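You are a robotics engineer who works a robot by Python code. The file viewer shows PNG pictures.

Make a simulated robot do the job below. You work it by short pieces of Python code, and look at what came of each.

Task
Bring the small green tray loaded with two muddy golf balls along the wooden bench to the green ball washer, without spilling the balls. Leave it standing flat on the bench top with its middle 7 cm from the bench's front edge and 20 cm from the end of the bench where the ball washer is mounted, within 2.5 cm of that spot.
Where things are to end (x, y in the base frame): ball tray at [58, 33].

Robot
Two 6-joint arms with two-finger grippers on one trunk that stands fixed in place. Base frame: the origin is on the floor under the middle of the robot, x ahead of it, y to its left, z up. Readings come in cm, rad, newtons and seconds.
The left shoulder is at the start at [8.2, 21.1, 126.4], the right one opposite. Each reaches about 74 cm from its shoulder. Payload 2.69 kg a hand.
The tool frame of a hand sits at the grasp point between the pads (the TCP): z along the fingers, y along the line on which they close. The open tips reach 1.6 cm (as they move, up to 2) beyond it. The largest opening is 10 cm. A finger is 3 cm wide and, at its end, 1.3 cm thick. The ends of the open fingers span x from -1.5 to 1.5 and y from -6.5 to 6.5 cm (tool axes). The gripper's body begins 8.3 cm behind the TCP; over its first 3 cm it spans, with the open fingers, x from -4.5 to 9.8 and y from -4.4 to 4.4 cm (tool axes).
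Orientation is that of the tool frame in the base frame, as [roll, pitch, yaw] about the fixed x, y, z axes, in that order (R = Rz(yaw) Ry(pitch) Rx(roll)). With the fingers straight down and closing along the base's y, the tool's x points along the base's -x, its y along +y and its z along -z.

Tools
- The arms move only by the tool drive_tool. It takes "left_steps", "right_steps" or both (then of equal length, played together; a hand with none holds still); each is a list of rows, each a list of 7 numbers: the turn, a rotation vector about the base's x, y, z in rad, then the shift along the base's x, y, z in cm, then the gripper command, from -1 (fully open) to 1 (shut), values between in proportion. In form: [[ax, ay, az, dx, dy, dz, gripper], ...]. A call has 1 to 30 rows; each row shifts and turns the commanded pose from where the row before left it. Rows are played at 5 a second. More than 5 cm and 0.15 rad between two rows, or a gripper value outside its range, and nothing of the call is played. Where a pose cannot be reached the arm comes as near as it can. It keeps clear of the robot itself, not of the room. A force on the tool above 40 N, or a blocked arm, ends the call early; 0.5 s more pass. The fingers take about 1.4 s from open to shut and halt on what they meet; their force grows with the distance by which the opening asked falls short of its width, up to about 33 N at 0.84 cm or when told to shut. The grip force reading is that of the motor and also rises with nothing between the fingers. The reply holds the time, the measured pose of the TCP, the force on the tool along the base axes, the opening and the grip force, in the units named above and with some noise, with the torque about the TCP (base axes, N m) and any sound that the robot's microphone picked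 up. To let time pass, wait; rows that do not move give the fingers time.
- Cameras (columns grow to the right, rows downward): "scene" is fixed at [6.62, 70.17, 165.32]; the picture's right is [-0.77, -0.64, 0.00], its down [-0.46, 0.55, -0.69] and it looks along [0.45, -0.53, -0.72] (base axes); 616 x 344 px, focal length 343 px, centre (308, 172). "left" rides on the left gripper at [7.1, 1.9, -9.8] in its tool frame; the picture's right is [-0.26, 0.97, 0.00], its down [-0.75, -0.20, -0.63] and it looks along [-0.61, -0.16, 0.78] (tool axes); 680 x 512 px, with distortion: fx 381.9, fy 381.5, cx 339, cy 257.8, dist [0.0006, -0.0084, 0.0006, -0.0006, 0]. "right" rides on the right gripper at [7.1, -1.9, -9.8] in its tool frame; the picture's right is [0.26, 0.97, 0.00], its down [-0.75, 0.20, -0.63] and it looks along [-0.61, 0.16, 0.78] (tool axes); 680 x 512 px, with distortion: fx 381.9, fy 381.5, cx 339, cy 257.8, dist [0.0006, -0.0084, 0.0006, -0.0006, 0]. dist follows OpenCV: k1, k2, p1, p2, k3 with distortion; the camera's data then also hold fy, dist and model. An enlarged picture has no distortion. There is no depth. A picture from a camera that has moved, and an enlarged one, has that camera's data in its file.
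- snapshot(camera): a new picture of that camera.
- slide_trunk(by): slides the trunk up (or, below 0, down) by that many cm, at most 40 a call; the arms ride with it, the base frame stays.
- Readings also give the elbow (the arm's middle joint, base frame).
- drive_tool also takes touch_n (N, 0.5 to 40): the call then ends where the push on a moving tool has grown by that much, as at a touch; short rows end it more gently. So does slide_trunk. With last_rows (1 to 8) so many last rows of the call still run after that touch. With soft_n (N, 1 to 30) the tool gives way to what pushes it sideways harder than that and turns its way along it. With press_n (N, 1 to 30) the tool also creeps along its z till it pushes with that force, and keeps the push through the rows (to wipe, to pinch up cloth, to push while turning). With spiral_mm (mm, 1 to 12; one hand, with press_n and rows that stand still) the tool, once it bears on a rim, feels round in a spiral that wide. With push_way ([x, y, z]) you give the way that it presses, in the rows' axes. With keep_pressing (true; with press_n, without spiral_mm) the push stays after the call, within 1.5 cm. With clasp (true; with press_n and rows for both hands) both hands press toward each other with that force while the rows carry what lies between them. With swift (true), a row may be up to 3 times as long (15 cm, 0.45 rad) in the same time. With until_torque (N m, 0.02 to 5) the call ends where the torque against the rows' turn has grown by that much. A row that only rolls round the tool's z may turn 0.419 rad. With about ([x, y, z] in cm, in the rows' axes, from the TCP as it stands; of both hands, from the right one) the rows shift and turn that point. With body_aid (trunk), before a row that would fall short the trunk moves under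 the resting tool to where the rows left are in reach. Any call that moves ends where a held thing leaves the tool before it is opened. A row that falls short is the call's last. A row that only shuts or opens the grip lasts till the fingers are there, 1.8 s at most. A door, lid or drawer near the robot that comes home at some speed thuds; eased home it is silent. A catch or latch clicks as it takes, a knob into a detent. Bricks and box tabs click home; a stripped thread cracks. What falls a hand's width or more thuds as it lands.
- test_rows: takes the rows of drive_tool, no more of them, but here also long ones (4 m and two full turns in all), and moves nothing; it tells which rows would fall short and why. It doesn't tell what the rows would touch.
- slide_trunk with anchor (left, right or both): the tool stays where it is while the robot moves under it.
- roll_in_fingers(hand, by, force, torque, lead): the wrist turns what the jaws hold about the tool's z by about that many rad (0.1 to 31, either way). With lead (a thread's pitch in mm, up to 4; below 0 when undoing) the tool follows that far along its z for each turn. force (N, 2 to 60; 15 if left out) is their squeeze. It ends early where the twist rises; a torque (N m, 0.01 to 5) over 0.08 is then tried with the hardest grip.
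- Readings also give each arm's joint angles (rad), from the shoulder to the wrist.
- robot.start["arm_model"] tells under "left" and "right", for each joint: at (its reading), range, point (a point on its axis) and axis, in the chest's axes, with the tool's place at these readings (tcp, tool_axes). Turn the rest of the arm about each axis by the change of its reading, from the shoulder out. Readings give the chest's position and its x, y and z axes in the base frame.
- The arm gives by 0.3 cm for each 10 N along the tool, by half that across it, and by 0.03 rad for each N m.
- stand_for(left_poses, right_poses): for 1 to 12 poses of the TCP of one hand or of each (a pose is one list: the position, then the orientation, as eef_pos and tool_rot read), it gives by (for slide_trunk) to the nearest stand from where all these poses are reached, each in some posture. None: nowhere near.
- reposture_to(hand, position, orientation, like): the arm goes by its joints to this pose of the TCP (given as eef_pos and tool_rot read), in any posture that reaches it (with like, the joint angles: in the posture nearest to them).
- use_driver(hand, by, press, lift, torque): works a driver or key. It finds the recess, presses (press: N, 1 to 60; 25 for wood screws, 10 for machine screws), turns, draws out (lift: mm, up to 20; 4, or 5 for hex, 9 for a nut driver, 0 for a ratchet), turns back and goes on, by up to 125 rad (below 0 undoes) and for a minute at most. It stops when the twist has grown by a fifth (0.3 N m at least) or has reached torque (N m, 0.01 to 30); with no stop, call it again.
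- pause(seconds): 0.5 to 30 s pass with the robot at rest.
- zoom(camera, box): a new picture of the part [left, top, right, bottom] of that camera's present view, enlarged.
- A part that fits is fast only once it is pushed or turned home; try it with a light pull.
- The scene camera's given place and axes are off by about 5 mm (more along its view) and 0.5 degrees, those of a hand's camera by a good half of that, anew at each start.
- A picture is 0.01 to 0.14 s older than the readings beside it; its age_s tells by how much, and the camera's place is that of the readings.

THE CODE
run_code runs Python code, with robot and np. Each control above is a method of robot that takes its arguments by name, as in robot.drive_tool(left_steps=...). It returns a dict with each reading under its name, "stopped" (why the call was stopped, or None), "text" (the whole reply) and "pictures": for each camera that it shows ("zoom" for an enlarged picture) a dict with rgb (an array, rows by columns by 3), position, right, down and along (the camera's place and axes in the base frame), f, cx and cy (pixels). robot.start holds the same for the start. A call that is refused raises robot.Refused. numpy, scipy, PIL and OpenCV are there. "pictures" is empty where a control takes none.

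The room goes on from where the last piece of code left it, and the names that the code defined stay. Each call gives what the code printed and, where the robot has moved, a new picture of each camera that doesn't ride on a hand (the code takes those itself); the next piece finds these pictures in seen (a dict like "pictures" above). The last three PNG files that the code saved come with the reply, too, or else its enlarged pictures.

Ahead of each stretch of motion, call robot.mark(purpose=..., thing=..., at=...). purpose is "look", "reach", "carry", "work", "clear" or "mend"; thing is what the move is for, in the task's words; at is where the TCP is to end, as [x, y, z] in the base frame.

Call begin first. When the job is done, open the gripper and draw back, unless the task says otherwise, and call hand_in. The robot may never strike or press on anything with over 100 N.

Request:
begin()

```text
The code runs in /workdir/runs/start0.
clock: 0.0
left_eef_pos: [18.5, 26.5, 127.82]
left_tool_rot: [3.141, -0.002, -3.141]
left_force: [0.0, 0.8, 0.0]
left_ft_torque: [-0.02, 0.01, 0.01]
left_gripper_width: 9.99
left_grip_force: 0.1
left_joint angles: [0.717, 2.154, 0.0, 2.25, -0.668, 1.756, -2.367]
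left_elbow: [4.89, 45.3, 141.85]
right_eef_pos: [52.73, 0.56, 127.96]
right_tool_rot: [-3.141, 0.001, -3.141]
right_force: [0.5, -0.3, 0.3]
right_ft_torque: [-0.04, -0.02, -0.02]
right_gripper_width: 9.99
right_grip_force: 0.0
right_joint angles: [2.021, 0.127, 0.0, 0.056, -2.733, 1.991, -2.801]
right_elbow: [33.04, -11.5, 141.08]
trunk travel left (down, up): [-81.7, 12.3]
chest position: [0.08, 0.01, 125.99]
chest axes: [[1.0, 0.0, -0.0001], [0.0, 1.0, -0.0002], [0.0001, 0.0002, 1.0]]
at 0 s; pictures: scene
```

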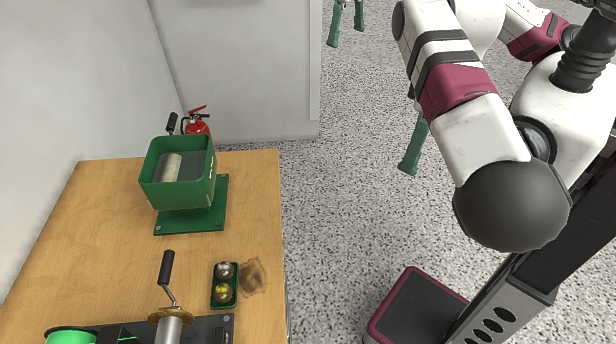

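```python
from PIL import Image
print(robot.start.keys())
print(robot.start['text'])
print(robot.start['arm_model'])
def save(p,name,scale=1):
    im=Image.fromarray(np.asarray(p['rgb']).astype('uint8'))
    if scale!=1: im=im.resize((int(im.width*scale),int(im.height*scale)),Image.LANCZOS)
    im.save(name)
def info(p): return {k:v for k,v in p.items() if k!='rgb'}
S0=robot.snapshot(camera='scene')['pictures']['scene']; print(info(S0)); save(S0,'scene.png',2)
L0=robot.snapshot(camera='left')['pictures']['left']; print(info(L0)); save(L0,'left.png')
R0=robot.snapshot(camera='right')['pictures']['right']; print(info(R0)); save(R0,'right.png')
```

```text
dict_keys(['stopped', 'text', 'clock', 'left_eef_pos', 'left_tool_rot', 'left_force', 'left_ft_torque', 'left_gripper_width', 'left_grip_force', 'left_joint angles', 'left_elbow', 'right_eef_pos', 'right_tool_rot', 'right_force', 'right_ft_torque', 'right_gripper_width', 'right_grip_force', 'right_joint angles', 'right_elbow', 'trunk travel left (down, up)', 'chest position', 'chest axes', 'pictures', 'arm_model'])
clock: 0.0
left_eef_pos: [18.5, 26.5, 127.82]
left_tool_rot: [3.141, -0.002, -3.141]
left_force: [0.0, 0.8, 0.0]
left_ft_torque: [-0.02, 0.01, 0.01]
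left_gripper_width: 9.99
left_grip_force: 0.1
left_joint angles: [0.717, 2.154, 0.0, 2.25, -0.668, 1.756, -2.367]
left_elbow: [4.89, 45.3, 141.85]
right_eef_pos: [52.73, 0.56, 127.96]
right_tool_rot: [-3.141, 0.001, -3.141]
right_force: [0.5, -0.3, 0.3]
right_ft_torque: [-0.04, -0.02, -0.02]
right_gripper_width: 9.99
right_grip_force: 0.0
right_joint angles: [2.021, 0.127, 0.0, 0.056, -2.733, 1.991, -2.801]
right_elbow: [33.04, -11.5, 141.08]
trunk travel left (down, up): [-81.7, 12.3]
chest position: [0.08, 0.01, 125.99]
chest axes: [[1.0, 0.0, -0.0001], [0.0, 1.0, -0.0002], [0.0001, 0.0002, 1.0]]
{'left': {'at': [0.71716, 2.15391, 0.0, 2.2499, -0.66811, 1.75598, -2.36649], 'range': [[-1.15192, 2.96706], [-0.40143, 2.56563], [0.0, 0.0], [0.03491, 2.51327], [-2.86234, 2.86234], [-2.00713, 2.00713], [-3.00197, 3.00197]], 'point': [[6.98, 14.78, 0.01], [8.23, 21.07, 0.46], [6.65, 28.44, 4.64], [5.02, 45.13, 16.14], [11.22, 41.44, 19.65], [18.46, 26.36, 22.59], [18.46, 26.36, 17.09]], 'axis': [[0.0, -0.9553, -0.2957], [0.7535, -0.1943, 0.628], [0.0, 0.0, 0.0], [0.6312, 0.4808, -0.6086], [-0.7017, 0.6883, -0.184], [0.7002, 0.7139, 0.0004], [-0.0002, -0.0004, 1.0]], 'slides': [False, False, False, False, False, False, False], 'tcp': [18.47, 26.37, 2.09], 'tool_axes': [[-1.0, 0.0006, -0.0002], [0.0006, 1.0, 0.0004], [0.0002, 0.0004, -1.0]]}, 'right': {'at': [2.02161, 0.12828, 0.0, 0.05637, -2.73371, 1.99072, -2.80143], 'range': [[-1.15192, 2.96706], [-0.40143, 2.56563], [0.0, 0.0], [0.03491, 2.51327], [-2.86234, 2.86234], [-2.00713, 2.00713], [-3.00197, 3.00197]], 'point': [[6.98, -14.82, 0.0], [8.69, -20.44, 2.61], [16.34, -17.94, 5.71], [33.0, -11.36, 15.32], [40.82, -9.75, 16.08], [52.7, 0.48, 22.61], [52.7, 0.48, 17.11]], 'axis': [[0.0, -0.9554, 0.2954], [0.4358, -0.2659,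 -0.8599], [0.0, 0.0, 0.0], [0.1538, -0.9193, 0.3622], [0.8609, 0.3046, 0.4076], [-0.3336, 0.9427, 0.0], [-0.0002, 0.0, -1.0]], 'slides': [False, False, False, False, False, False, False], 'tcp': [52.7, 0.48, 2.11], 'tool_axes': [[-1.0, 0.0, 0.0002], [0.0, 1.0, 0.0], [-0.0002, 0.0, -1.0]]}}
{'position': array([  6.62,  70.17, 165.32]), 'right': array([-0.7658, -0.6431,  0.    ]), 'down': array([-0.4636,  0.552 , -0.6931]), 'along': array([ 0.4457, -0.5308, -0.7209]), 'f': 343.3, 'cx': 308.0, 'cy': 172.0, 'age_s': 0.049}
{'position': array([ 11.28,  28.23, 137.77]), 'right': array([2.603e-01, 9.655e-01, 6.000e-04]), 'down': array([ 0.7489, -0.2023,  0.6311]), 'along': array([ 0.6094, -0.1638, -0.7757]), 'f': 381.9, 'cx': 339.0, 'cy': 257.8, 'fy': 381.5, 'dist': array([ 0.0006, -0.0084,  0.0006, -0.0006,  0.    ]), 'model': 'radial', 'age_s': 0.037}
{'position': array([ 45.65,  -1.44, 137.78]), 'right': array([-2.587e-01,  9.660e-01,  9.000e-04]), 'down': array([0.7508, 0.2006, 0.6294]), 'along': array([ 0.6078,  0.1635, -0.7771]), 'f': 381.9, 'cx': 339.0, 'cy': 257.8, 'fy': 381.5, 'dist': array([ 0.0006, -0.0084,  0.0006, -0.0006,  0.    ]), 'model': 'radial', 'age_s': 0.034}
at 0 s; pictures: scene.png, left.png, right.png
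```

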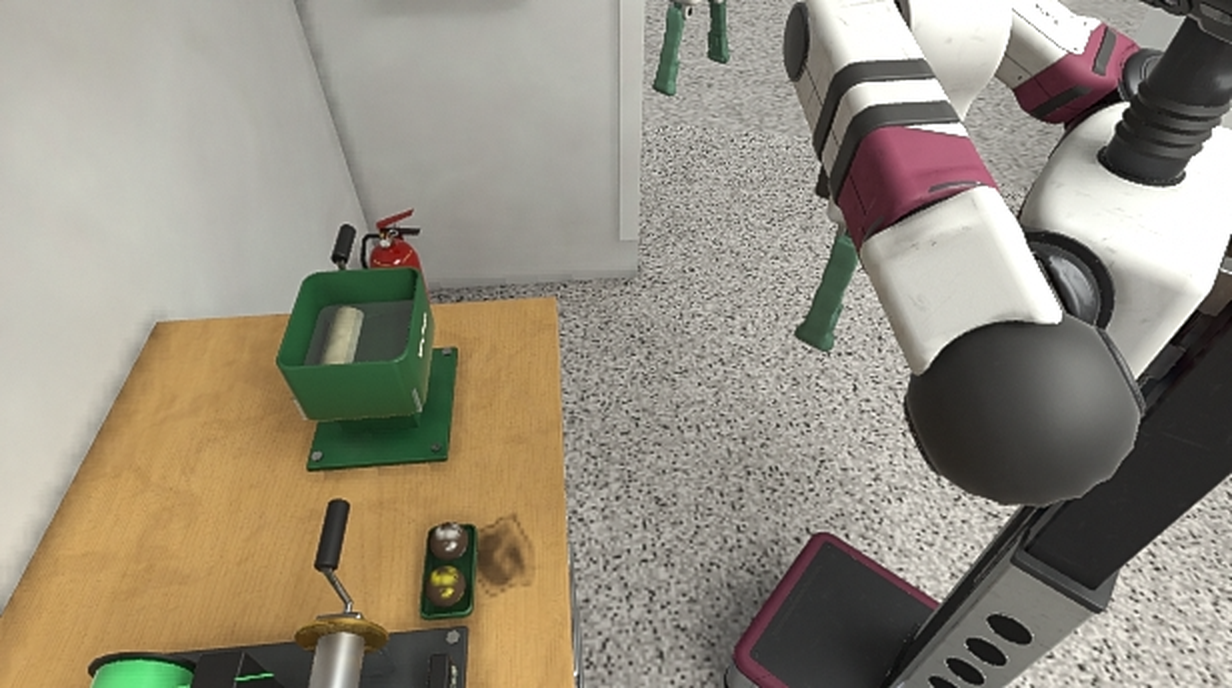

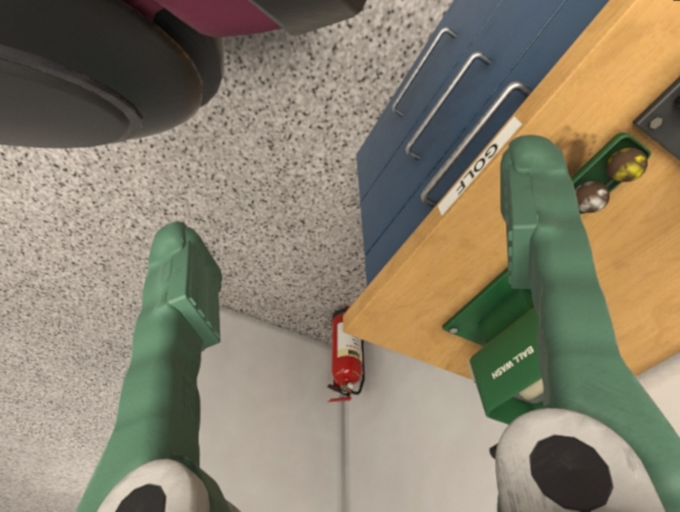

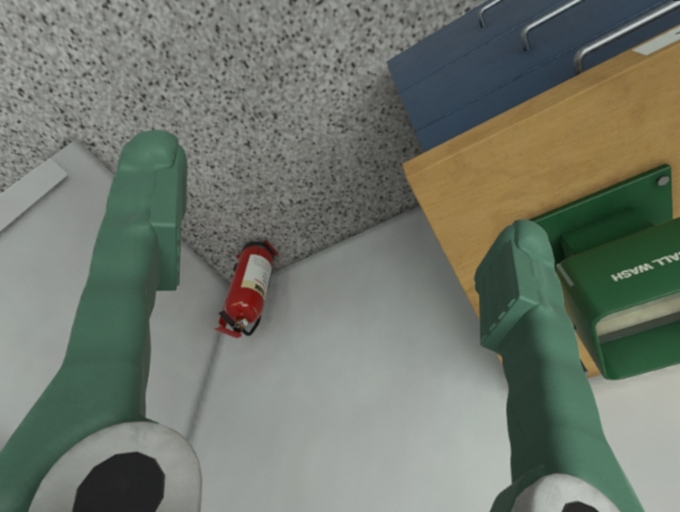

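```python
import cv2
def ray(p,u,v):
    if 'dist' in p and p.get('dist') is not None:
        K=np.array([[p['f'],0,p['cx']],[0,p.get('fy',p['f']),p['cy']],[0,0,1]])
        x,y=cv2.undistortPoints(np.array([[[u,v]]],float),K,np.array(p['dist'],float))[0,0]
    else:
        x=(u-p['cx'])/p['f']; y=(v-p['cy'])/p.get('fy',p['f'])
    d=np.array(p['along'])+x*np.array(p['right'])+y*np.array(p['down'])
    return np.array(p['position'],float), d/np.linalg.norm(d)
def tri(*obs):
    A=np.zeros((3,3));b=np.zeros(3);rs=[]
    for p,u,v in obs:
        o,d=ray(p,u,v);M=np.eye(3)-np.outer(d,d);A+=M;b+=M@o;rs.append((o,M))
    X=np.linalg.solve(A,b)
    return X.round(2),[round(float(np.linalg.norm(M@(X-o))),2) for o,M in rs]
def onz(p,u,v,z):
    o,d=ray(p,u,v); return (o+d*(z-o[2])/d[2]).round(2)
def proj(p,X):
    d=np.array(X,float)-np.array(p['position']); z=d@p['along']
    return np.array([p['cx']+p['f']*(d@p['right'])/z, p['cy']+p.get('fy',p['f'])*(d@p['down'])/z])
print(tri((S0,277.5,149),(L0,346,329),(R0,405,170)))
print(tri((S0,222.5,292),(L0,627,165)))
print(tri((S0,224,270),(L0,591,196)))
Z1=robot.zoom(camera='scene',box=[180,240,280,330])['pictures']['zoom']; print(info(Z1),Z1['rgb'].shape); save(Z1,'z1.png')
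Z2=robot.zoom(camera='left',box=[550,110,680,230])['pictures']['zoom']; print(info(Z2),Z2['rgb'].shape); save(Z2,'z2.png')
Z3=robot.zoom(camera='scene',box=[120,100,310,260])['pictures']['zoom']; print(info(Z3),Z3['rgb'].shape); save(Z3,'z3.png')
```

```text
(array([66.47, 13.94, 89.96]), [0.88, 0.9, 0.76])
(array([41.07, 57.19, 94.24]), [0.51, 0.51])
(array([44.86, 53.6 , 94.01]), [0.57, 0.57])
{'position': array([  6.62,  70.17, 165.32]), 'right': array([-0.7658, -0.6431,  0.    ]), 'down': array([-0.4636,  0.552 , -0.6931]), 'along': array([ 0.4457, -0.5308, -0.7209]), 'f': 1312.1, 'cx': 606.1, 'cy': -259.9, 'age_s': 0.049} (344, 616, 3)
{'position': array([ 11.28,  28.23, 137.77]), 'right': array([2.603e-01, 9.655e-01, 6.000e-04]), 'down': array([ 0.7489, -0.2023,  0.6311]), 'along': array([ 0.6094, -0.1638, -0.7757]), 'f': 1612.2, 'cx': -786.4, 'cy': 631.1, 'age_s': 0.037} (513, 680, 3)
{'position': array([  6.62,  70.17, 165.32]), 'right': array([-0.7658, -0.6431,  0.    ]), 'down': array([-0.4636,  0.552 , -0.6931]), 'along': array([ 0.4457, -0.5308, -0.7209]), 'f': 738.1, 'cx': 507.9, 'cy': 154.8, 'age_s': 0.049} (344, 616, 3)
at 0 s; pictures: z1.png, z2.png, z3.png
```

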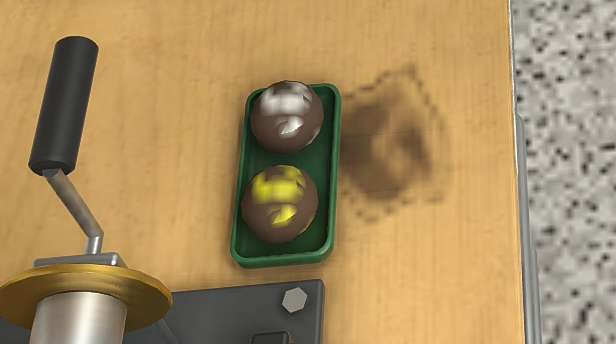

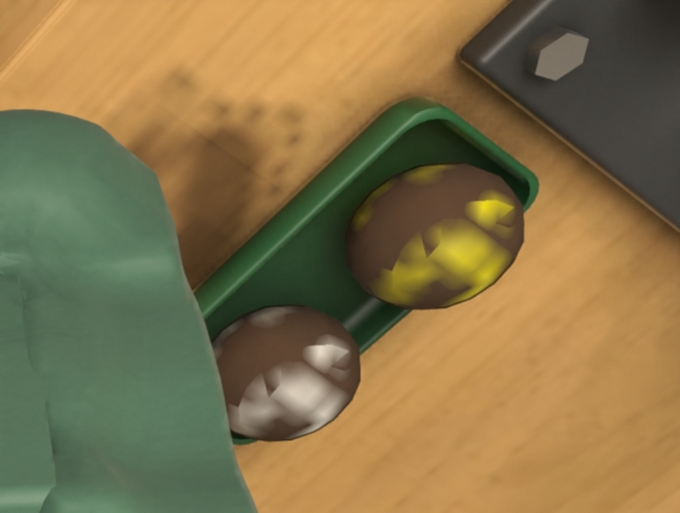

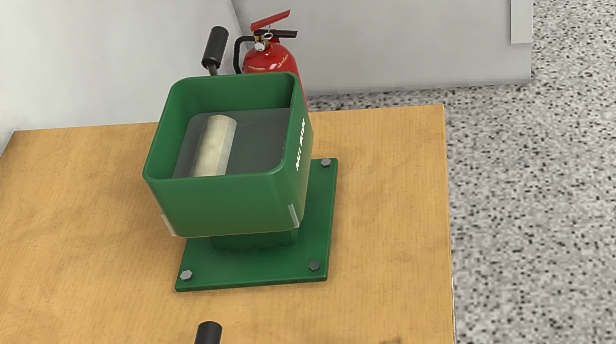

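```python
Z4=robot.zoom(camera='left',box=[320,260,480,380])['pictures']['zoom']; save(Z4,'z1.png')
Z5=robot.zoom(camera='right',box=[380,20,680,245])['pictures']['zoom']; save(Z5,'z2.png')
Z6=robot.zoom(camera='left',box=[440,0,680,180])['pictures']['zoom']; save(Z6,'z3.png')
```

```text
at 0 s; pictures: z1.png, z2.png, z3.png
```

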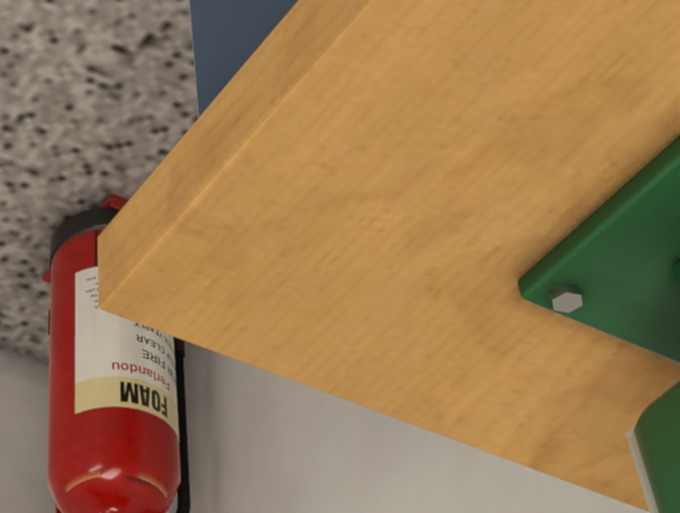

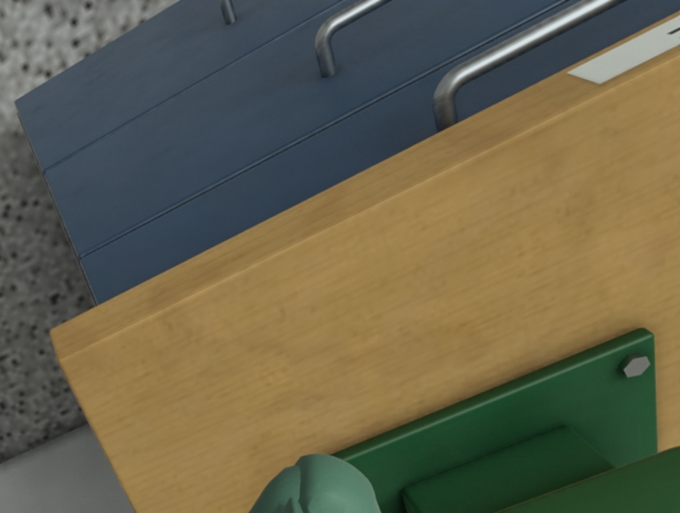

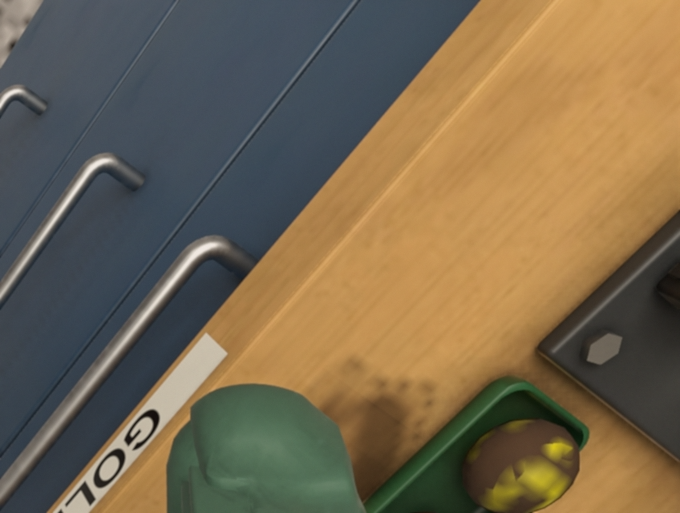

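```python
print('corner top',tri((Z3,444,104),(Z4,100,307),(Z5,60,362)))
print('corner S/L',tri((Z3,444,104),(Z4,100,307)))
print('corner S/R',tri((Z3,444,104),(Z5,60,362)))
print('corner L/R',tri((Z4,100,307),(Z5,60,362)))
print('bolt far',tri((Z3,325.5,161.5),(Z4,567,301)))
print('bolt near',tri((Z3,314,265.5),(Z5,636,367)))
print('black bolt',tri((Z1,294,299),(Z2,561,55)))
print('yellow',tri((Z1,279,204),(Z2,435,236)))
print('white',tri((Z1,287,116.5),(Z2,283,373)))
for z in (90,91,92):
    print('z',z)
    print(' S edge',onz(Z3,444,104,z),onz(Z3,453,340,z),onz(Z1,509,2,z),onz(Z1,523,340,z),'end',onz(Z3,14,131,z))
    print(' L edge',onz(Z4,100,307,z),onz(Z4,370,3,z),onz(Z6,240,356,z),onz(Z6,555,2,z),'end',onz(Z4,640,509,z))
    print(' R edge',onz(Z5,60,362,z),onz(Z5,678,57,z),'end',onz(Z5,135,511,z))
```

```text
corner top (array([66.54, 13.88, 90.67]), [0.5, 0.6, 0.13])
corner S/L (array([65.76, 14.33, 91.43]), [0.5, 0.5])
corner S/R (array([66.47, 13.65, 91.16]), [0.05, 0.05])
corner L/R (array([67.09, 14.12, 89.66]), [0.01, 0.01])
bolt far (array([68.74, 34.05, 93.  ]), [0.5, 0.5])
bolt near (array([57.29, 45.66, 92.88]), [0.02, 0.02])
black bolt (array([36.68, 60.13, 93.23]), [0.44, 0.44])
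yellow (array([41.08, 57.33, 94.  ]), [0.4, 0.4])
white (array([44.75, 53.6 , 94.15]), [0.43, 0.43])
z 90
 S edge [67.47 12.76 90.  ] [39.14 41.18 90.  ] [42.55 37.47 90.  ] [27.1  52.92 90.  ] end [111.54  57.42  90.  ]
 L edge [66.72 14.22 90.  ] [52.21 28.67 90.  ] [34.08 46.53 90.  ] [23.25 57.39 90.  ] end [89.3  36.95 90.  ]
 R edge [66.93 14.   90.  ] [43.46 37.46 90.  ] end [76.37 23.32 90.  ]
z 91
 S edge [66.67 13.52 91.  ] [38.71 41.56 91.  ] [42.07 37.91 91.  ] [26.83 53.15 91.  ] end [110.15  57.59  91.  ]
 L edge [65.56 14.51 91.  ] [51.35 28.66 91.  ] [33.61 46.15 91.  ] [23.   56.78 91.  ] end [87.66 36.76 91.  ]
 R edge [66.49 13.67 91.  ] [43.5  36.65 91.  ] end [75.73 22.8  91.  ]
z 92
 S edge [65.86 14.28 92.  ] [38.28 41.95 92.  ] [41.59 38.34 92.  ] [26.56 53.38 92.  ] end [108.76  57.76  92.  ]
 L edge [64.4  14.81 92.  ] [50.5  28.65 92.  ] [33.13 45.77 92.  ] [22.75 56.17 92.  ] end [86.03 36.58 92.  ]
 R edge [66.04 13.35 92.  ] [43.55 35.84 92.  ] end [75.08 22.28 92.  ]
at 0 s; pictures: none, as the robot has not moved
```

```python
from scipy.spatial.transform import Rotation as Rot
Rdown=np.diag([-1.,1,-1])
Rg=Rot.from_euler('z',-np.pi/4).as_matrix()@Rdown
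eg=Rot.from_matrix(Rg).as_euler('xyz'); print(eg)
poses=[[43,55.5,92,*eg],[43,55.5,105,*eg],[57.7,33,92,*eg],[57.7,33,96,*eg],[48,43,96,*eg]]
r=robot.stand_for(left_poses=[list(map(float,p)) for p in poses]); print(r['text'])
r=robot.test_rows(left_steps=[[0,0,-np.pi/4,43-18.5,55.5-26.5,108-127.8,-1],[0,0,0,0,0,-16,-1],[0,0,0,0,0,4,-1],[0,0,0,5,-12.5,0,-1],[0,0,0,9.7,-10,0,-1],[0,0,0,0,0,-4,-1]]); print(r['text'])
Z7=robot.zoom(camera='scene',box=[30,230,300,344])['pictures']['zoom']; save(Z7,'z1.png',2)
Z8=robot.zoom(camera='right',box=[480,150,680,400])['pictures']['zoom']; save(Z8,'z2.png')
Z9=robot.zoom(camera='left',box=[420,290,600,470])['pictures']['zoom']; save(Z9,'z3.png')
```

```text
[3.14159265 0.         2.35619449]
by: None
left hand would fall short: row 1, 2, 3, 4, 5, 6 (row 1: joint 5 at its end (1 is at the shoulder); short by 38.0 cm and 0.698 rad; another posture of the arm reaches the last pose; with body_aid the robot looks for a place from which the rows are in reach)
at 0 s; pictures: scene, z1.png, z2.png, z3.png
```

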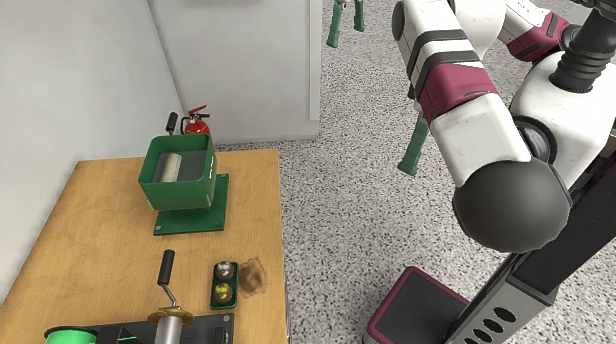

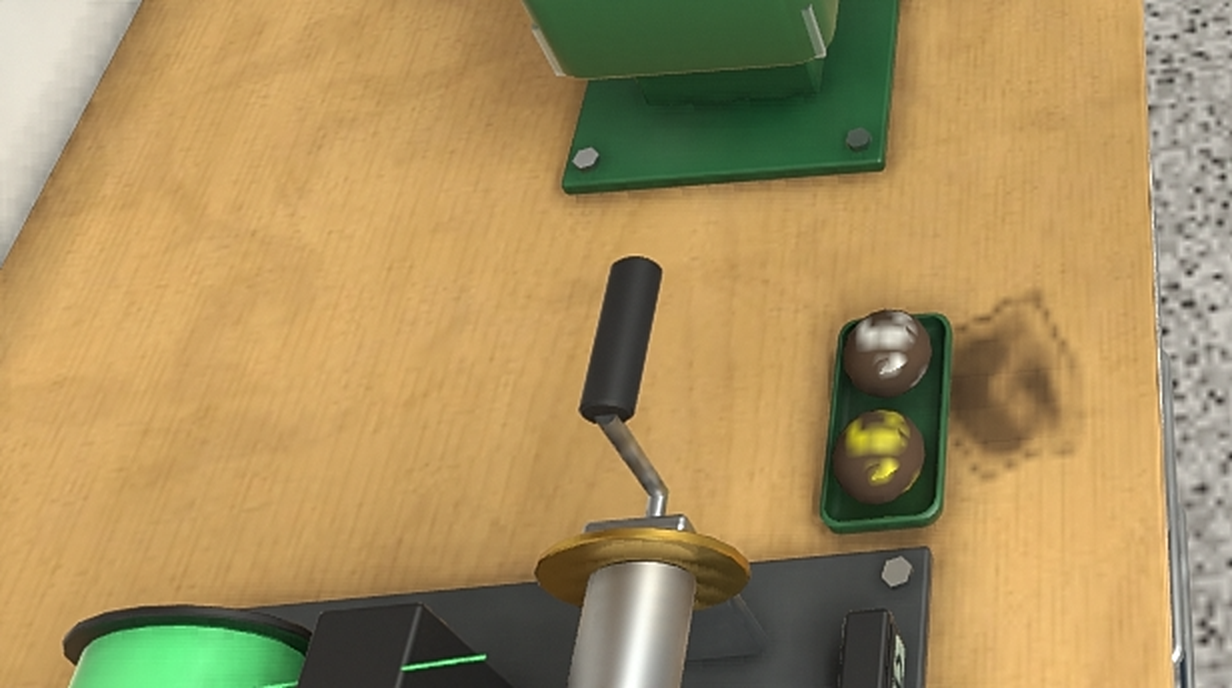

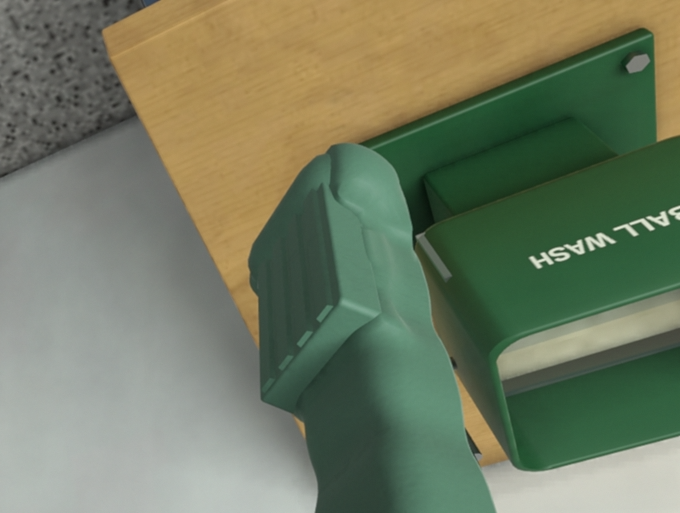

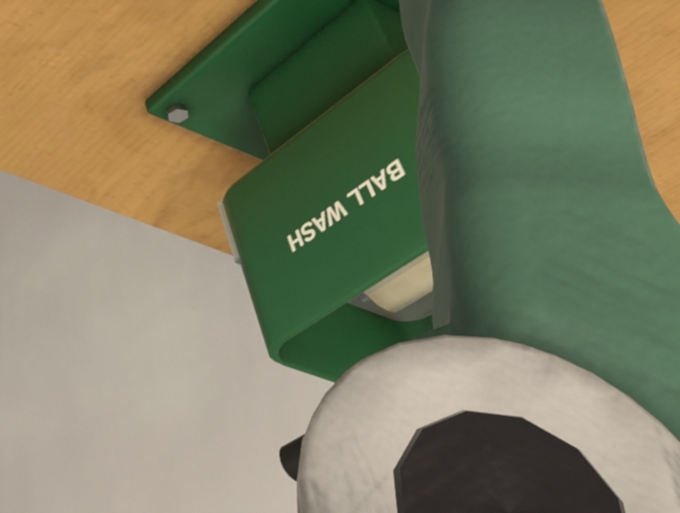

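```python
from scipy.optimize import least_squares
AM=robot.start['arm_model']
def fk(q,side='left',cz=126.0,full=False):
    m=AM[side]; R=np.eye(3); t=np.zeros(3); pts=[]
    for i in range(7):
        a=np.array(m['axis'][i],float); p=np.array(m['point'][i],float)
        pts.append(R@p+t)
        if np.linalg.norm(a)<0.5: continue
        Ri=Rot.from_rotvec(a/np.linalg.norm(a)*(q[i]-m['at'][i])).as_matrix()
        t=R@(p-Ri@p)+t; R=R@Ri
    c=np.array([0.08,0.01,cz])
    P=R@np.array(m['tcp'])+t+c; Rt=R@np.array(m['tool_axes']).T
    if full: return P,Rt,np.array(pts)+c
    return P,Rt
idx=[0,1,3,4,5,6]
def ik(P,Rt,q0,side='left',cz=126.0):
    rg=np.array(AM[side]['range'])[idx]
    def f(x):
        q=np.zeros(7);q[idx]=x;p,R=fk(q,side,cz)
        return np.r_[p-P,20*Rot.from_matrix(R@Rt.T).as_rotvec()]
    x0=np.clip(np.array(q0)[idx],rg[:,0]+1e-4,rg[:,1]-1e-4)
    s=least_squares(f,x0,bounds=(rg[:,0],rg[:,1]),max_nfev=80)
    q=np.zeros(7);q[idx]=s.x
    return q,np.linalg.norm(s.fun)
rng=np.random.default_rng(0)
def allik(P,Rt,side='left',cz=126.,n=20):
    rg=np.array(AM[side]['range']);out=[];best=9e9
    for k in range(n):
        q,e=ik(np.array(P,float),Rt,rng.uniform(rg[:,0],rg[:,1]),side,cz);best=min(best,e)
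        if e<0.05 and not any(np.abs(q-o).max()<0.05 for o in out): out.append(q)
    return out,best
qL=np.array(robot.start['left_joint angles'])
print(fk(qL,full=True))
for cz in (126,118,112,106):
    for P in ([43,55.5,92],[57.7,33,92]):
        o,b=allik(P,Rg,cz=cz,n=12); print(cz,P,round(b,2),[(q.round(2).tolist(),fk(q,cz=cz,full=True)[2][3].round(0).tolist()) for q in o])
for p in poses:
    print(p[:3],robot.stand_for(left_poses=[list(map(float,p))])['text'])
def B(X): # bench coords: s from washer end, d from front edge
    X=np.array(X,float); return np.array([(52.8-(X[0]-X[1]))/2**.5,(X[0]+X[1]-80.6)/2**.5,X[2]]).round(1)
X=tri((Z3,296,74),(Z8,497,347),(Z9,274,352));print('washer top front far corner',X,B(X[0]))
X=tri((Z8,537,261),(Z9,295,243));print('H',X,B(X[0]))
```

```text
(array([ 18.54569879,  26.37986138, 128.08756647]), array([[-9.99999606e-01,  1.08737456e-03, -7.34461687e-05],
       [ 1.08726014e-03,  9.99999560e-01,  4.67752406e-04],
       [ 7.37147092e-05,  4.67552342e-04, -9.99999988e-01]]), array([[  7.06      ,  14.79      , 126.01      ],
       [  8.30977118,  21.08005913, 126.45980896],
       [  6.72957183,  28.44961155, 130.64052268],
       [  5.0993957 ,  45.13866229, 142.14187527],
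       [ 11.30019799,  41.44846921, 145.65025466],
       [ 18.54130244,  26.36847589, 148.58756772],
       [ 18.53979854,  26.36884851, 143.08756794]]))
126 [43, 55.5, 92] 0.0 [([0.58, 1.02, 0.0, 0.55, -2.29, 1.5, 1.7], [22.0, 44.0, 116.0]), ([0.51, 0.87, 0.0, 1.0, 0.78, -1.68, -1.06], [22.0, 42.0, 112.0])]
126 [57.7, 33, 92] 0.0 [([1.05, 0.54, 0.0, 0.3, -2.73, 1.44, 2.07], [34.0, 31.0, 118.0]), ([0.99, 0.34, 0.0, 0.6, 0.32, -1.6, -0.81], [34.0, 26.0, 114.0])]
118 [43, 55.5, 92] 0.0 [([0.6, 1.14, 0.0, 0.74, -2.23, 1.71, 1.79], [21.0, 46.0, 111.0]), ([0.53, 1.0, 0.0, 1.2, 0.92, -1.87, -0.94], [22.0, 44.0, 107.0])]
118 [57.7, 33, 92] 0.0 [([1.01, 0.39, 0.0, 0.89, 0.37, -1.9, -0.74], [34.0, 27.0, 107.0]), ([1.04, 0.61, 0.0, 0.64, -2.69, 1.76, 2.16], [34.0, 33.0, 110.0])]
112 [43, 55.5, 92] 0.0 [([0.68, 1.21, 0.0, 0.78, -2.22, 1.84, 1.8], [21.0, 46.0, 108.0]), ([0.61, 1.09, 0.0, 1.26, 1.0, -2.0, -0.9], [22.0, 45.0, 104.0])]
112 [57.7, 33, 92] 0.0 [([1.12, 0.65, 0.0, 0.7, -2.68, 1.91, 2.17], [34.0, 33.0, 107.0])]
106 [43, 55.5, 92] 0.0 [([0.82, 1.27, 0.0, 0.76, -2.27, 1.97, 1.78], [22.0, 46.0, 105.0])]
106 [57.7, 33, 92] 0.11 []
[43, 55.5, 92] by: -10.0
[43, 55.5, 105] by: 0.0
[57.7, 33, 92] by: -10.0
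[57.7, 33, 96] by: -10.0
[48, 43, 96] by: -10.0
washer top front far corner (array([ 69.23,  35.04, 108.73]), [0.46, 0.26, 0.61]) [ 13.2  16.7 108.7]
H (array([ 66.3 ,  38.01, 104.12]), [0.07, 0.07]) [ 17.3  16.8 104.1]
at 0 s; pictures: scene
```

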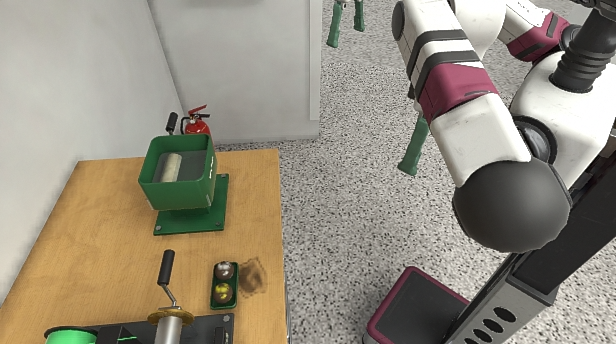

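```python
Rg=Rot.from_euler('z',3*np.pi/4).as_matrix()@Rdown
for z in (96,100,104,108,112,116):
    print(z,'handle tip',B(onz(Z1,77,42,z)),'handle root',B(onz(Z1,52,168,z)),'axis',B(onz(Z1,95,238,z)),'flange front',B(onz(Z1,171,297,z)),'counter',B(onz(Z1,272,333,z)))
for cz in (126,121):
    q1,e=ik(np.array([42.5,55,107.]),Rg,[0.58,1.02,0,0.55,-2.29,1.5,-1.44],cz=cz); print(cz,q1.round(2),e)
    for t in np.linspace(0,1,9):
        q=qL+(q1-qL)*t;P,R=fk(q,cz=cz);print(round(t,2),P.round(1),B(P),R[:,2].round(2),Rot.from_matrix(R@Rdown.T).as_rotvec().round(2))
    # straight line
    q=qL.copy();P0=np.array([18.5,26.5,127.8+cz-126])
    for t in np.linspace(0,1,13):
        P=P0+(np.array([42.5,55,107.])-P0)*t;R=Rot.from_euler('z',3*np.pi/4*t).as_matrix()@Rdown
        q,e=ik(P,R,q,cz=cz);print('  ',P.round(1),q.round(2),round(e,2))
```

```text
96 handle tip [38.2 25.3 96. ] handle root [46.2 25.2 96. ] axis [50.4 22.1 96. ] flange front [54.  17.6 96. ] counter [56.3 12.2 96. ]
100 handle tip [ 40.7  23.7 100. ] handle root [ 48.3  23.6 100. ] axis [ 52.3  20.6 100. ] flange front [ 55.6  16.4 100. ] counter [ 57.8  11.3 100. ]
104 handle tip [ 43.3  22.1 104. ] handle root [ 50.4  22.  104. ] axis [ 54.1  19.2 104. ] flange front [ 57.2  15.2 104. ] counter [ 59.3  10.5 104. ]
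108 handle tip [ 45.8  20.5 108. ] handle root [ 52.4  20.4 108. ] axis [ 56.   17.8 108. ] flange front [ 58.9  14.1 108. ] counter [ 60.8   9.6 108. ]
112 handle tip [ 48.3  18.9 112. ] handle root [ 54.5  18.8 112. ] axis [ 57.8  16.4 112. ] flange front [ 60.5  12.9 112. ] counter [ 62.3   8.7 112. ]
116 handle tip [ 50.9  17.2 116. ] handle root [ 56.6  17.1 116. ] axis [ 59.6  14.9 116. ] flange front [ 62.1  11.7 116. ] counter [ 63.8   7.9 116. ]
126 [ 0.66  1.24  0.    0.84 -2.18  1.87 -1.3 ] 1.846782573503755e-14
0.0 [ 18.5  26.4 128.1] [ 42.9 -25.2 128.1] [-0.  0. -1.] [ 0.  0. -0.]
0.12 [ 24.6  28.9 129.4] [ 40.4 -19.2 129.4] [ 0.16 -0.05 -0.99] [-0.06 -0.16  0.23]
0.25 [ 30.2  32.2 130.3] [ 38.8 -12.8 130.3] [ 0.29 -0.07 -0.96] [-0.14 -0.27  0.49]
0.38 [ 35.2  36.4 130.2] [ 38.2  -6.4 130.2] [ 0.37 -0.07 -0.93] [-0.21 -0.33  0.79]
0.5 [ 39.2  41.1 128.6] [ 38.7  -0.2 128.6] [ 0.4  -0.04 -0.92] [-0.27 -0.34  1.1 ]
0.62 [ 42.2  45.9 125.3] [ 39.9   5.3 125.3] [ 0.38 -0.01 -0.92] [-0.29 -0.31  1.43]
0.75 [ 43.8  50.1 120.4] [ 41.8   9.4 120.4] [ 0.3   0.01 -0.95] [-0.27 -0.23  1.76]
0.88 [ 44.   53.3 114.1] [ 43.9  11.8 114.1] [ 0.18  0.02 -0.98] [-0.17 -0.13  2.07]
1.0 [ 42.5  55.  107. ] [ 46.2  12.  107. ] [ 0. -0. -1.] [0.   0.   2.36]
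   [ 18.5  26.5 127.8] [ 0.73  2.12  0.    2.26 -0.68  1.77 -2.34] 0.0
   [ 20.5  28.9 126.1] [ 0.8   1.81  0.    2.23 -0.83  1.96 -1.98] 0.0
   [ 22.5  31.2 124.3] [ 0.71  1.76  0.    2.17 -0.96  2.01 -1.87] 0.91
   [ 24.5  33.6 122.6] [ 0.58  1.77  0.    2.08 -1.08  1.99 -1.83] 1.58
   [ 26.5  36.  120.9] [ 0.42  1.81  0.    1.98 -1.17  1.9  -1.82] 1.85
   [ 28.5  38.4 119.1] [ 0.29  1.84  0.    1.87 -1.22  1.81 -1.78] 1.71
   [ 30.5  40.8 117.4] [ 0.17  1.86  0.    1.76 -1.26  1.71 -1.73] 1.19
   [ 32.5  43.1 115.7] [ 0.06  1.87  0.    1.67 -1.27  1.61 -1.66] 0.32
   [ 34.5  45.5 113.9] [ 0.25  1.63  0.    1.55 -1.5   1.81 -1.52] 0.0
   [ 36.5  47.9 112.2] [ 0.35  1.5   0.    1.41 -1.68  1.89 -1.44] 0.0
   [ 38.5  50.2 110.5] [ 0.44  1.4   0.    1.25 -1.85  1.92 -1.38] 0.0
   [ 40.5  52.6 108.7] [ 0.54  1.31  0.    1.07 -2.01  1.92 -1.33] 0.0
   [ 42.5  55.  107. ] [ 0.66  1.24  0.    0.84 -2.18  1.87 -1.3 ] 0.0
121 [ 0.78  1.28  0.    0.82 -2.22  1.98 -1.32] 2.5617751028194695e-13
0.0 [ 18.5  26.4 123.1] [ 42.9 -25.2 123.1] [-0.  0. -1.] [ 0.  0. -0.]
0.12 [ 24.5  29.1 124.7] [ 40.6 -19.1 124.7] [ 0.17 -0.03 -0.99] [-0.05 -0.17  0.23]
0.25 [ 29.9  32.7 126. ] [ 39.3 -12.8 126. ] [ 0.3  -0.04 -0.95] [-0.12 -0.29  0.49]
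0.38 [ 34.6  37.  126.4] [ 39.   -6.4 126.4] [ 0.38 -0.03 -0.92] [-0.19 -0.36  0.79]
0.5 [ 38.4  41.7 125.4] [ 39.7  -0.4 125.4] [ 0.41 -0.   -0.91] [-0.24 -0.37  1.1 ]
0.62 [ 41.2  46.4 122.8] [ 41.    4.9 122.8] [ 0.39  0.02 -0.92] [-0.27 -0.34  1.43]
0.75 [ 42.9  50.5 118.7] [ 42.7   9.  118.7] [ 0.31  0.04 -0.95] [-0.25 -0.26  1.76]
0.88 [ 43.4  53.5 113.2] [ 44.5  11.5 113.2] [ 0.18  0.03 -0.98] [-0.16 -0.14  2.07]
1.0 [ 42.5  55.  107. ] [ 46.2  12.  107. ] [ 0. -0. -1.] [0.   0.   2.36]
   [ 18.5  26.5 122.8] [ 0.73  2.12  0.    2.26 -0.68  1.77 -2.34] 0.0
   [ 20.5  28.9 121.5] [ 0.78  1.86  0.    2.22 -0.82  1.94 -2.03] 0.0
   [ 22.5  31.2 120.2] [ 0.72  1.79  0.    2.14 -0.95  2.01 -1.9 ] 0.74
   [ 24.5  33.6 118.8] [ 0.61  1.79  0.    2.05 -1.06  2.01 -1.85] 1.34
   [ 26.5  36.  117.5] [ 0.49  1.81  0.    1.95 -1.15  1.96 -1.82] 1.59
   [ 28.5  38.4 116.2] [ 0.37  1.84  0.    1.84 -1.2   1.89 -1.79] 1.48
   [ 30.5  40.8 114.9] [ 0.26  1.86  0.    1.73 -1.24  1.8  -1.73] 1.01
   [ 32.5  43.1 113.6] [ 0.16  1.87  0.    1.63 -1.26  1.72 -1.66] 0.23
   [ 34.5  45.5 112.3] [ 0.36  1.64  0.    1.51 -1.5   1.92 -1.52] 0.0
   [ 36.5  47.9 111. ] [ 0.47  1.52  0.    1.37 -1.68  2.   -1.45] 0.0
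   [ 38.5  50.2 109.6] [ 0.53  1.44  0.    1.23 -1.83  2.01 -1.39] 0.26
   [ 40.5  52.6 108.3] [ 0.63  1.36  0.    1.05 -2.01  2.01 -1.34] 0.29
   [ 42.5  55.  107. ] [ 0.78  1.28  0.    0.82 -2.22  1.98 -1.32] 0.0
at 0 s; pictures: none, as the robot has not moved
```

```python
def W(s,d,z): # bench coords -> base
    a=52.8-s*2**.5; b=80.6+d*2**.5
    return np.array([(a+b)/2,(b-a)/2,z])
def pose_of(r): return np.array(r['left_eef_pos'],float),Rot.from_euler('xyz',r['left_tool_rot']).as_matrix()
def rows_from(P,R,path):
    rows=[]
    for Pn,Rn,g in path:
        rows.append([*map(float,Rot.from_matrix(Rn@R.T).as_rotvec()),*map(float,Pn-P),float(g)]);P,R=Pn,Rn
    return rows
def ease(n,k=3):
    v=np.array([min(1,(i+1)/(k+1),(n-i)/(k+1)) for i in range(n)]);return np.cumsum(v)/v.sum()
P0,R0m=pose_of(robot.start)
Ppre=W(46,11,107)
def approach(n):
    path=[]
    for t in ease(n):
        P=P0+(Ppre-P0)*t+np.array([0,0,2.5*np.sin(np.pi*t)])
        out=np.array([1,0.1,0]);out/=np.linalg.norm(out)
        ax=np.cross([0,0,-1],out)
        R=Rot.from_rotvec(ax*0.26*np.sin(np.pi*t**0.8)).as_matrix()@Rot.from_euler('z',3*np.pi/4*t).as_matrix()@Rdown
        path.append((P,R,-1+0.35*t))
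    return path
path=approach(22);q=qL.copy()
for P,R,g in path:
    q,e=ik(P,R,q);print(P.round(1),q.round(2),round(e,2))
rows=rows_from(P0,R0m,path);print(np.linalg.norm(np.array(rows)[:,:3],axis=1).max(),np.linalg.norm(np.array(rows)[:,3:6],axis=1).max())
rest=[(W(46,12.7,100),Rg,-.65),(W(46,12.7,92.3),Rg,-.65),(W(46,12.7,95),Rg,-.65),(W(38,7.3,96),Rg,-.65),(W(20,7.3,96),Rg,-.65),(W(20,7.3,92.3),Rg,-.65),(W(22,4,106),Rg,-.65)]
for P,R,g in rest:
    q,e=ik(P,R,q);print(P.round(1),q.round(2),round(e,2))
print(robot.test_rows(left_steps=rows_from(P0,R0m,path+rest))['text'])
```

```text
[ 18.8  26.9 127.6] [ 0.76  2.07  0.    2.26 -0.71  1.79 -2.27] 0.0
[ 19.4  27.6 127.3] [ 0.83  1.95  0.    2.27 -0.76  1.86 -2.12] 0.0
[ 20.4  28.7 126.8] [ 0.95  1.75  0.    2.27 -0.83  2.01 -1.88] 0.25
[ 21.6  30.1 126.1] [ 0.9   1.75  0.    2.25 -0.92  2.01 -1.82] 1.22
[ 22.8  31.6 125.4] [ 0.85  1.76  0.    2.22 -1.    2.01 -1.76] 2.11
[ 24.1  33.1 124.6] [ 0.8   1.75  0.    2.19 -1.09  2.01 -1.7 ] 2.9
[ 25.3  34.5 123.8] [ 0.71  1.78  0.    2.14 -1.16  1.96 -1.68] 3.57
[ 26.5  36.  122.9] [ 0.62  1.81  0.    2.08 -1.22  1.9  -1.66] 4.06
[ 27.8  37.4 122. ] [ 0.52  1.84  0.    2.01 -1.27  1.84 -1.64] 4.35
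[ 29.   38.9 121. ] [ 0.42  1.86  0.    1.94 -1.3   1.77 -1.62] 4.42
[ 30.2  40.4 119.9] [ 0.33  1.87  0.    1.86 -1.31  1.71 -1.6 ] 4.26
[ 31.5  41.8 118.8] [ 0.24  1.88  0.    1.78 -1.32  1.64 -1.57] 3.85
[ 32.7  43.3 117.6] [ 0.15  1.88  0.    1.7  -1.31  1.57 -1.55] 3.21
[ 33.9  44.7 116.3] [ 0.07  1.88  0.    1.63 -1.3   1.5  -1.51] 2.34
[ 35.2  46.2 115. ] [-0.01  1.88  0.    1.57 -1.28  1.43 -1.47] 1.26
[ 36.4  47.6 113.6] [-0.08  1.88  0.    1.52 -1.26  1.36 -1.42] 0.0
[ 37.6  49.1 112.2] [ 0.24  1.58  0.    1.41 -1.59  1.68 -1.31] 0.0
[ 38.9  50.6 110.7] [ 0.36  1.46  0.    1.29 -1.75  1.79 -1.27] 0.0
[ 40.1  52.  109.3] [ 0.46  1.36  0.    1.16 -1.9   1.85 -1.25] 0.0
[ 41.   53.1 108.1] [ 0.53  1.3   0.    1.05 -2.01  1.88 -1.25] 0.0
[ 41.6  53.8 107.4] [ 0.58  1.27  0.    0.96 -2.09  1.88 -1.25] 0.0
[ 42.   54.2 107. ] [ 0.61  1.25  0.    0.92 -2.13  1.88 -1.25] 0.0
0.13259272306852968 2.420497396365771
[ 43.2  55.4 100. ] [ 0.61  1.13  0.    0.74 -2.23  1.71 -1.35] 0.0
[43.2 55.4 92.3] [ 0.59  1.02  0.    0.55 -2.3   1.51 -1.44] 0.0
[43.2 55.4 95. ] [ 0.58  1.06  0.    0.64 -2.27  1.58 -1.4 ] 0.0
[45.  45.9 96. ] [ 0.51  0.96  0.    1.08 -2.28  1.76 -1.04] 0.0
[57.7 33.2 96. ] [ 1.02  0.58  0.    0.52 -2.71  1.63 -1.02] 0.0
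[57.7 33.2 92.3] [ 1.05  0.55  0.    0.3  -2.72  1.45 -1.07] 0.0
[ 54.   32.3 106. ] [ 0.95  0.69  0.    1.01 -2.54  2.01 -0.86] 1.18
left hand would fall short: row 4, 5, 6, 7, 8, 9, 10, 11, 12, 13, 14, 15, 16, 17, 18, 19, 20, 21, 22, 23, 24, 25, 26, 29 (row 4: joint 5 at its end (1 is at the shoulder); short by 2.1 cm and 0.14 rad; the last pose is in reach with the trunk moved by 5.0 cm; with body_aid the robot looks for a place from which the rows are in reach)
at 0 s; pictures: scene
```

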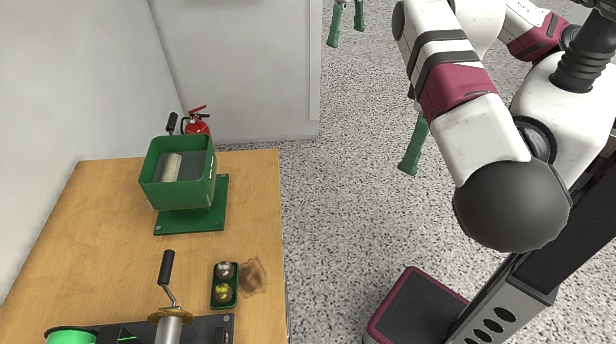

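```python
q1,e=ik(Ppre,Rg,[0.61,1.25,0,0.92,-2.13,1.88,-1.25]);Pm0,_=fk(qL)
def approach(n,w=0.12):
    path=[];qs=[]
    for t in ease(n):
        ql=qL+(q1-qL)*t; Pl=Pm0+(Ppre-Pm0)*t+np.array([0,0,3*np.sin(np.pi*t)])
        def f(x):
            q=np.zeros(7);q[idx]=x
            return np.r_[w*(fk(q)[0]-Pl),(x-ql[idx])*np.array([1,1.5,1,1,2,1])]
        s=least_squares(f,ql[idx]);q=np.zeros(7);q[idx]=s.x
        P,R=fk(q);path.append((P+(1-t)*(P0-Pm0),R,-1+0.35*t));qs.append(q)
    return path,qs
path,qs=approach(22)
for (P,R,g),q in zip(path,qs): print(P.round(1),B(P),R[:,2].round(2),q.round(2))
rows=rows_from(P0,R0m,path);print(np.linalg.norm(np.array(rows)[:,:3],axis=1).max(),np.linalg.norm(np.array(rows)[:,3:6],axis=1).max())
print(robot.test_rows(left_steps=rows_from(P0,R0m,path+rest[:-1]))['text'])
```

```text
[ 18.8  26.8 127.7] [ 43.  -24.7 127.7] [ 0.    0.01 -1.  ] [ 0.71  2.14  0.    2.24 -0.69  1.76 -2.35]
[ 19.5  27.5 127.4] [ 42.9 -23.8 127.4] [ 0.01  0.02 -1.  ] [ 0.7   2.12  0.    2.23 -0.73  1.77 -2.32]
[ 20.6  28.4 127. ] [ 42.9 -22.3 127. ] [ 0.02  0.04 -1.  ] [ 0.67  2.1   0.    2.21 -0.79  1.79 -2.28]
[ 22.   29.8 126.4] [ 42.8 -20.4 126.4] [ 0.03  0.06 -1.  ] [ 0.64  2.06  0.    2.18 -0.86  1.81 -2.22]
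[ 23.4  31.1 125.8] [ 42.8 -18.5 125.8] [ 0.03  0.08 -1.  ] [ 0.6   2.02  0.    2.14 -0.94  1.83 -2.16]
[ 24.8  32.5 125.1] [ 42.8 -16.5 125.1] [ 0.02  0.09 -1.  ] [ 0.55  1.99  0.    2.09 -1.01  1.85 -2.1 ]
[ 26.2  34.  124.3] [ 42.8 -14.5 124.3] [ 0.01  0.08 -1.  ] [ 0.51  1.95  0.    2.03 -1.07  1.87 -2.04]
[ 27.6  35.5 123.5] [ 42.9 -12.4 123.5] [ 0.    0.08 -1.  ] [ 0.47  1.91  0.    1.97 -1.13  1.88 -1.98]
[ 28.9  37.  122.6] [ 43.  -10.4 122.6] [-0.    0.06 -1.  ] [ 0.44  1.86  0.    1.9  -1.19  1.9  -1.92]
[ 30.2  38.6 121.6] [ 43.2  -8.3 121.6] [-0.01  0.04 -1.  ] [ 0.41  1.81  0.    1.82 -1.25  1.91 -1.87]
[ 31.5  40.2 120.5] [ 43.4  -6.3 120.5] [-0.01  0.02 -1.  ] [ 0.39  1.76  0.    1.74 -1.31  1.91 -1.81]
[ 32.8  41.8 119.3] [ 43.7  -4.3 119.3] [-0.  0. -1.] [ 0.38  1.71  0.    1.66 -1.38  1.92 -1.75]
[ 34.   43.4 118. ] [ 44.   -2.3 118. ] [ 0.   -0.02 -1.  ] [ 0.38  1.66  0.    1.58 -1.44  1.92 -1.69]
[ 35.1  44.9 116.7] [ 44.3  -0.4 116.7] [ 0.01 -0.03 -1.  ] [ 0.38  1.6   0.    1.5  -1.51  1.93 -1.63]
[ 36.3  46.5 115.3] [ 44.6   1.5 115.3] [ 0.02 -0.05 -1.  ] [ 0.4   1.54  0.    1.41 -1.58  1.93 -1.57]
[ 37.4  48.  113.8] [ 44.8   3.4 113.8] [ 0.03 -0.06 -1.  ] [ 0.42  1.49  0.    1.33 -1.66  1.93 -1.51]
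[ 38.5  49.5 112.3] [ 45.1   5.2 112.3] [ 0.03 -0.06 -1.  ] [ 0.45  1.43  0.    1.23 -1.75  1.93 -1.45]
[ 39.5  51.  110.8] [ 45.4   7.  110.8] [ 0.03 -0.06 -1.  ] [ 0.49  1.38  0.    1.14 -1.85  1.92 -1.39]
[ 40.6  52.3 109.3] [ 45.7   8.7 109.3] [ 0.02 -0.04 -1.  ] [ 0.54  1.32  0.    1.05 -1.95  1.91 -1.33]
[ 41.3  53.3 108.1] [ 45.8   9.9 108.1] [ 0.01 -0.03 -1.  ] [ 0.57  1.29  0.    0.98 -2.04  1.9  -1.29]
[ 41.7  53.9 107.4] [ 45.9  10.6 107.4] [ 0.   -0.01 -1.  ] [ 0.6   1.26  0.    0.94 -2.1   1.89 -1.26]
[ 42.   54.2 107. ] [ 46.  11. 107.] [ 0. -0. -1.] [ 0.61  1.25  0.    0.92 -2.13  1.88 -1.25]
0.14259546323312577 2.3913773597815124
left hand would fall short: row 21, 22, 23, 24, 25, 26, 27, 28 (row 21: joint 1 at its end (1 is at the shoulder); short by 1.0 cm and 0.052 rad; another posture of the arm reaches the last pose; with body_aid the robot looks for a place from which the rows are in reach)
at 0 s; pictures: scene
```

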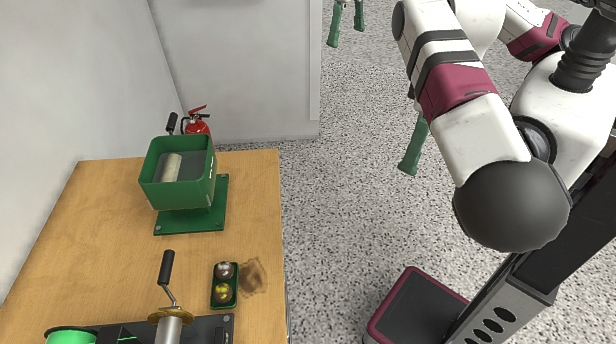

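```python
print('foot',B(onz(Z7,762/2,655/2,91.5)),B(onz(Z7,767/2,640/2,91.5)))
for z in (100,102,104,106,108): print(z,B(onz(Z7,684/2,530/2,z)),B(onz(Z7,685/2,516/2,z)))
Ppre=W(46,10,106)
q1,e=ik(Ppre,Rg,[0.61,1.25,0,0.92,-2.13,1.88,-1.25]);print(Ppre,q1,e)
for t in np.linspace(0,1,11):
    P,R,pts=fk(qL+(q1-qL)*t,full=True);print(B(P),R[:,2].round(2),B(pts[3]))
eg=Rot.from_matrix(Rg).as_euler('xyz');print(eg)
```

```text
foot [56.1 17.8 91.5] [55.4 17.6 91.5]
100 [ 53.8  19.3 100. ] [ 53.2  19.4 100. ]
102 [ 54.7  18.7 102. ] [ 54.1  18.7 102. ]
104 [ 55.5  18.  104. ] [ 55.  18. 104.]
106 [ 56.4  17.3 106. ] [ 55.8  17.4 106. ]
108 [ 57.3  16.6 108. ] [ 56.7  16.7 108. ]
[ 41.24415588  53.49797975 106.        ] [ 0.53997     1.25865008  0.          0.99139457 -2.07198419  1.86073631
 -1.19377136] 1.0352691339077351e-11
[ 42.9 -25.2 128.1] [-0.  0. -1.] [ 65.6 -21.5 142.1]
[ 41.  -20.8 128.8] [ 0.11 -0.04 -0.99] [ 65.2 -19.4 140.5]
[ 39.5 -16.2 129.2] [ 0.2  -0.06 -0.98] [ 64.7 -17.6 138.8]
[ 38.6 -11.5 129.1] [ 0.27 -0.07 -0.96] [ 64.1 -15.9 136.8]
[ 38.3  -6.7 128.4] [ 0.32 -0.07 -0.95] [ 63.4 -14.4 134.8]
[ 38.5  -2.2 126.8] [ 0.34 -0.06 -0.94] [ 62.6 -13.1 132.7]
[ 39.2   2.  124.3] [ 0.33 -0.04 -0.94] [ 61.7 -12.1 130.4]
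[ 40.4   5.5 120.8] [ 0.29 -0.02 -0.96] [ 60.7 -11.2 128.1]
[ 42.    8.1 116.5] [ 0.22 -0.   -0.97] [ 59.7 -10.6 125.8]
[ 43.9   9.7 111.4] [ 0.12  0.   -0.99] [ 58.6 -10.2 123.4]
[ 46.  10. 106.] [ 0. -0. -1.] [ 57.5 -10.1 121. ]
[ 3.14159265  0.         -0.78539816]
at 0 s; pictures: none, as the robot has not moved
```

```python
robot.mark(purpose='reach',thing='small green tray with two muddy golf balls',at=[float(v) for v in Ppre.round(1)])
r=robot.reposture_to(hand='left',position=[float(v) for v in Ppre],orientation=[float(v) for v in eg],like=[float(v) for v in q1]);print(r['text'])
L1=robot.snapshot(camera='left')['pictures']['left']; print(info(L1)); save(L1,'left.png',2)
```

```text
clock: 2.5
left_eef_pos: [41.19, 53.45, 106.01]
left_tool_rot: [3.137, -0.001, -0.791]
left_force: [-0.5, -0.9, 0.0]
left_ft_torque: [0.04, -0.02, -0.01]
left_gripper_width: 9.99
left_grip_force: 0.1
left_joint angles: [0.545, 1.258, 0.0, 0.986, -2.073, 1.864, -1.201]
left_elbow: [18.94, 47.23, 121.03]
right_eef_pos: [52.75, 0.57, 127.95]
right_tool_rot: [-3.141, 0.001, -3.141]
right_force: [-0.2, -0.7, 0.2]
right_ft_torque: [-0.01, 0.05, 0.02]
right_gripper_width: 9.99
right_grip_force: 0.1
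right_joint angles: [2.012, 0.127, 0.0, 0.073, -2.733, 1.998, -2.798]
right_elbow: [33.17, -11.41, 140.9]
trunk travel left (down, up): [-81.7, 12.3]
chest position: [0.08, 0.0, 126.03]
chest axes: [[1.0, 0.0, -0.0001], [0.0, 1.0, -0.0001], [0.0001, 0.0001, 1.0]]
{'position': array([ 44.85,  47.13, 115.73]), 'right': array([-0.8671, -0.4981,  0.0043]), 'down': array([-0.3853,  0.676 ,  0.6282]), 'along': array([-0.3158,  0.5431, -0.778 ]), 'f': 381.9, 'cx': 339.0, 'cy': 257.8, 'fy': 381.5, 'dist': array([ 0.0006, -0.0084,  0.0006, -0.0006,  0.    ]), 'model': 'radial', 'age_s': 0.024}
at 2 s; pictures: scene, left.png
```

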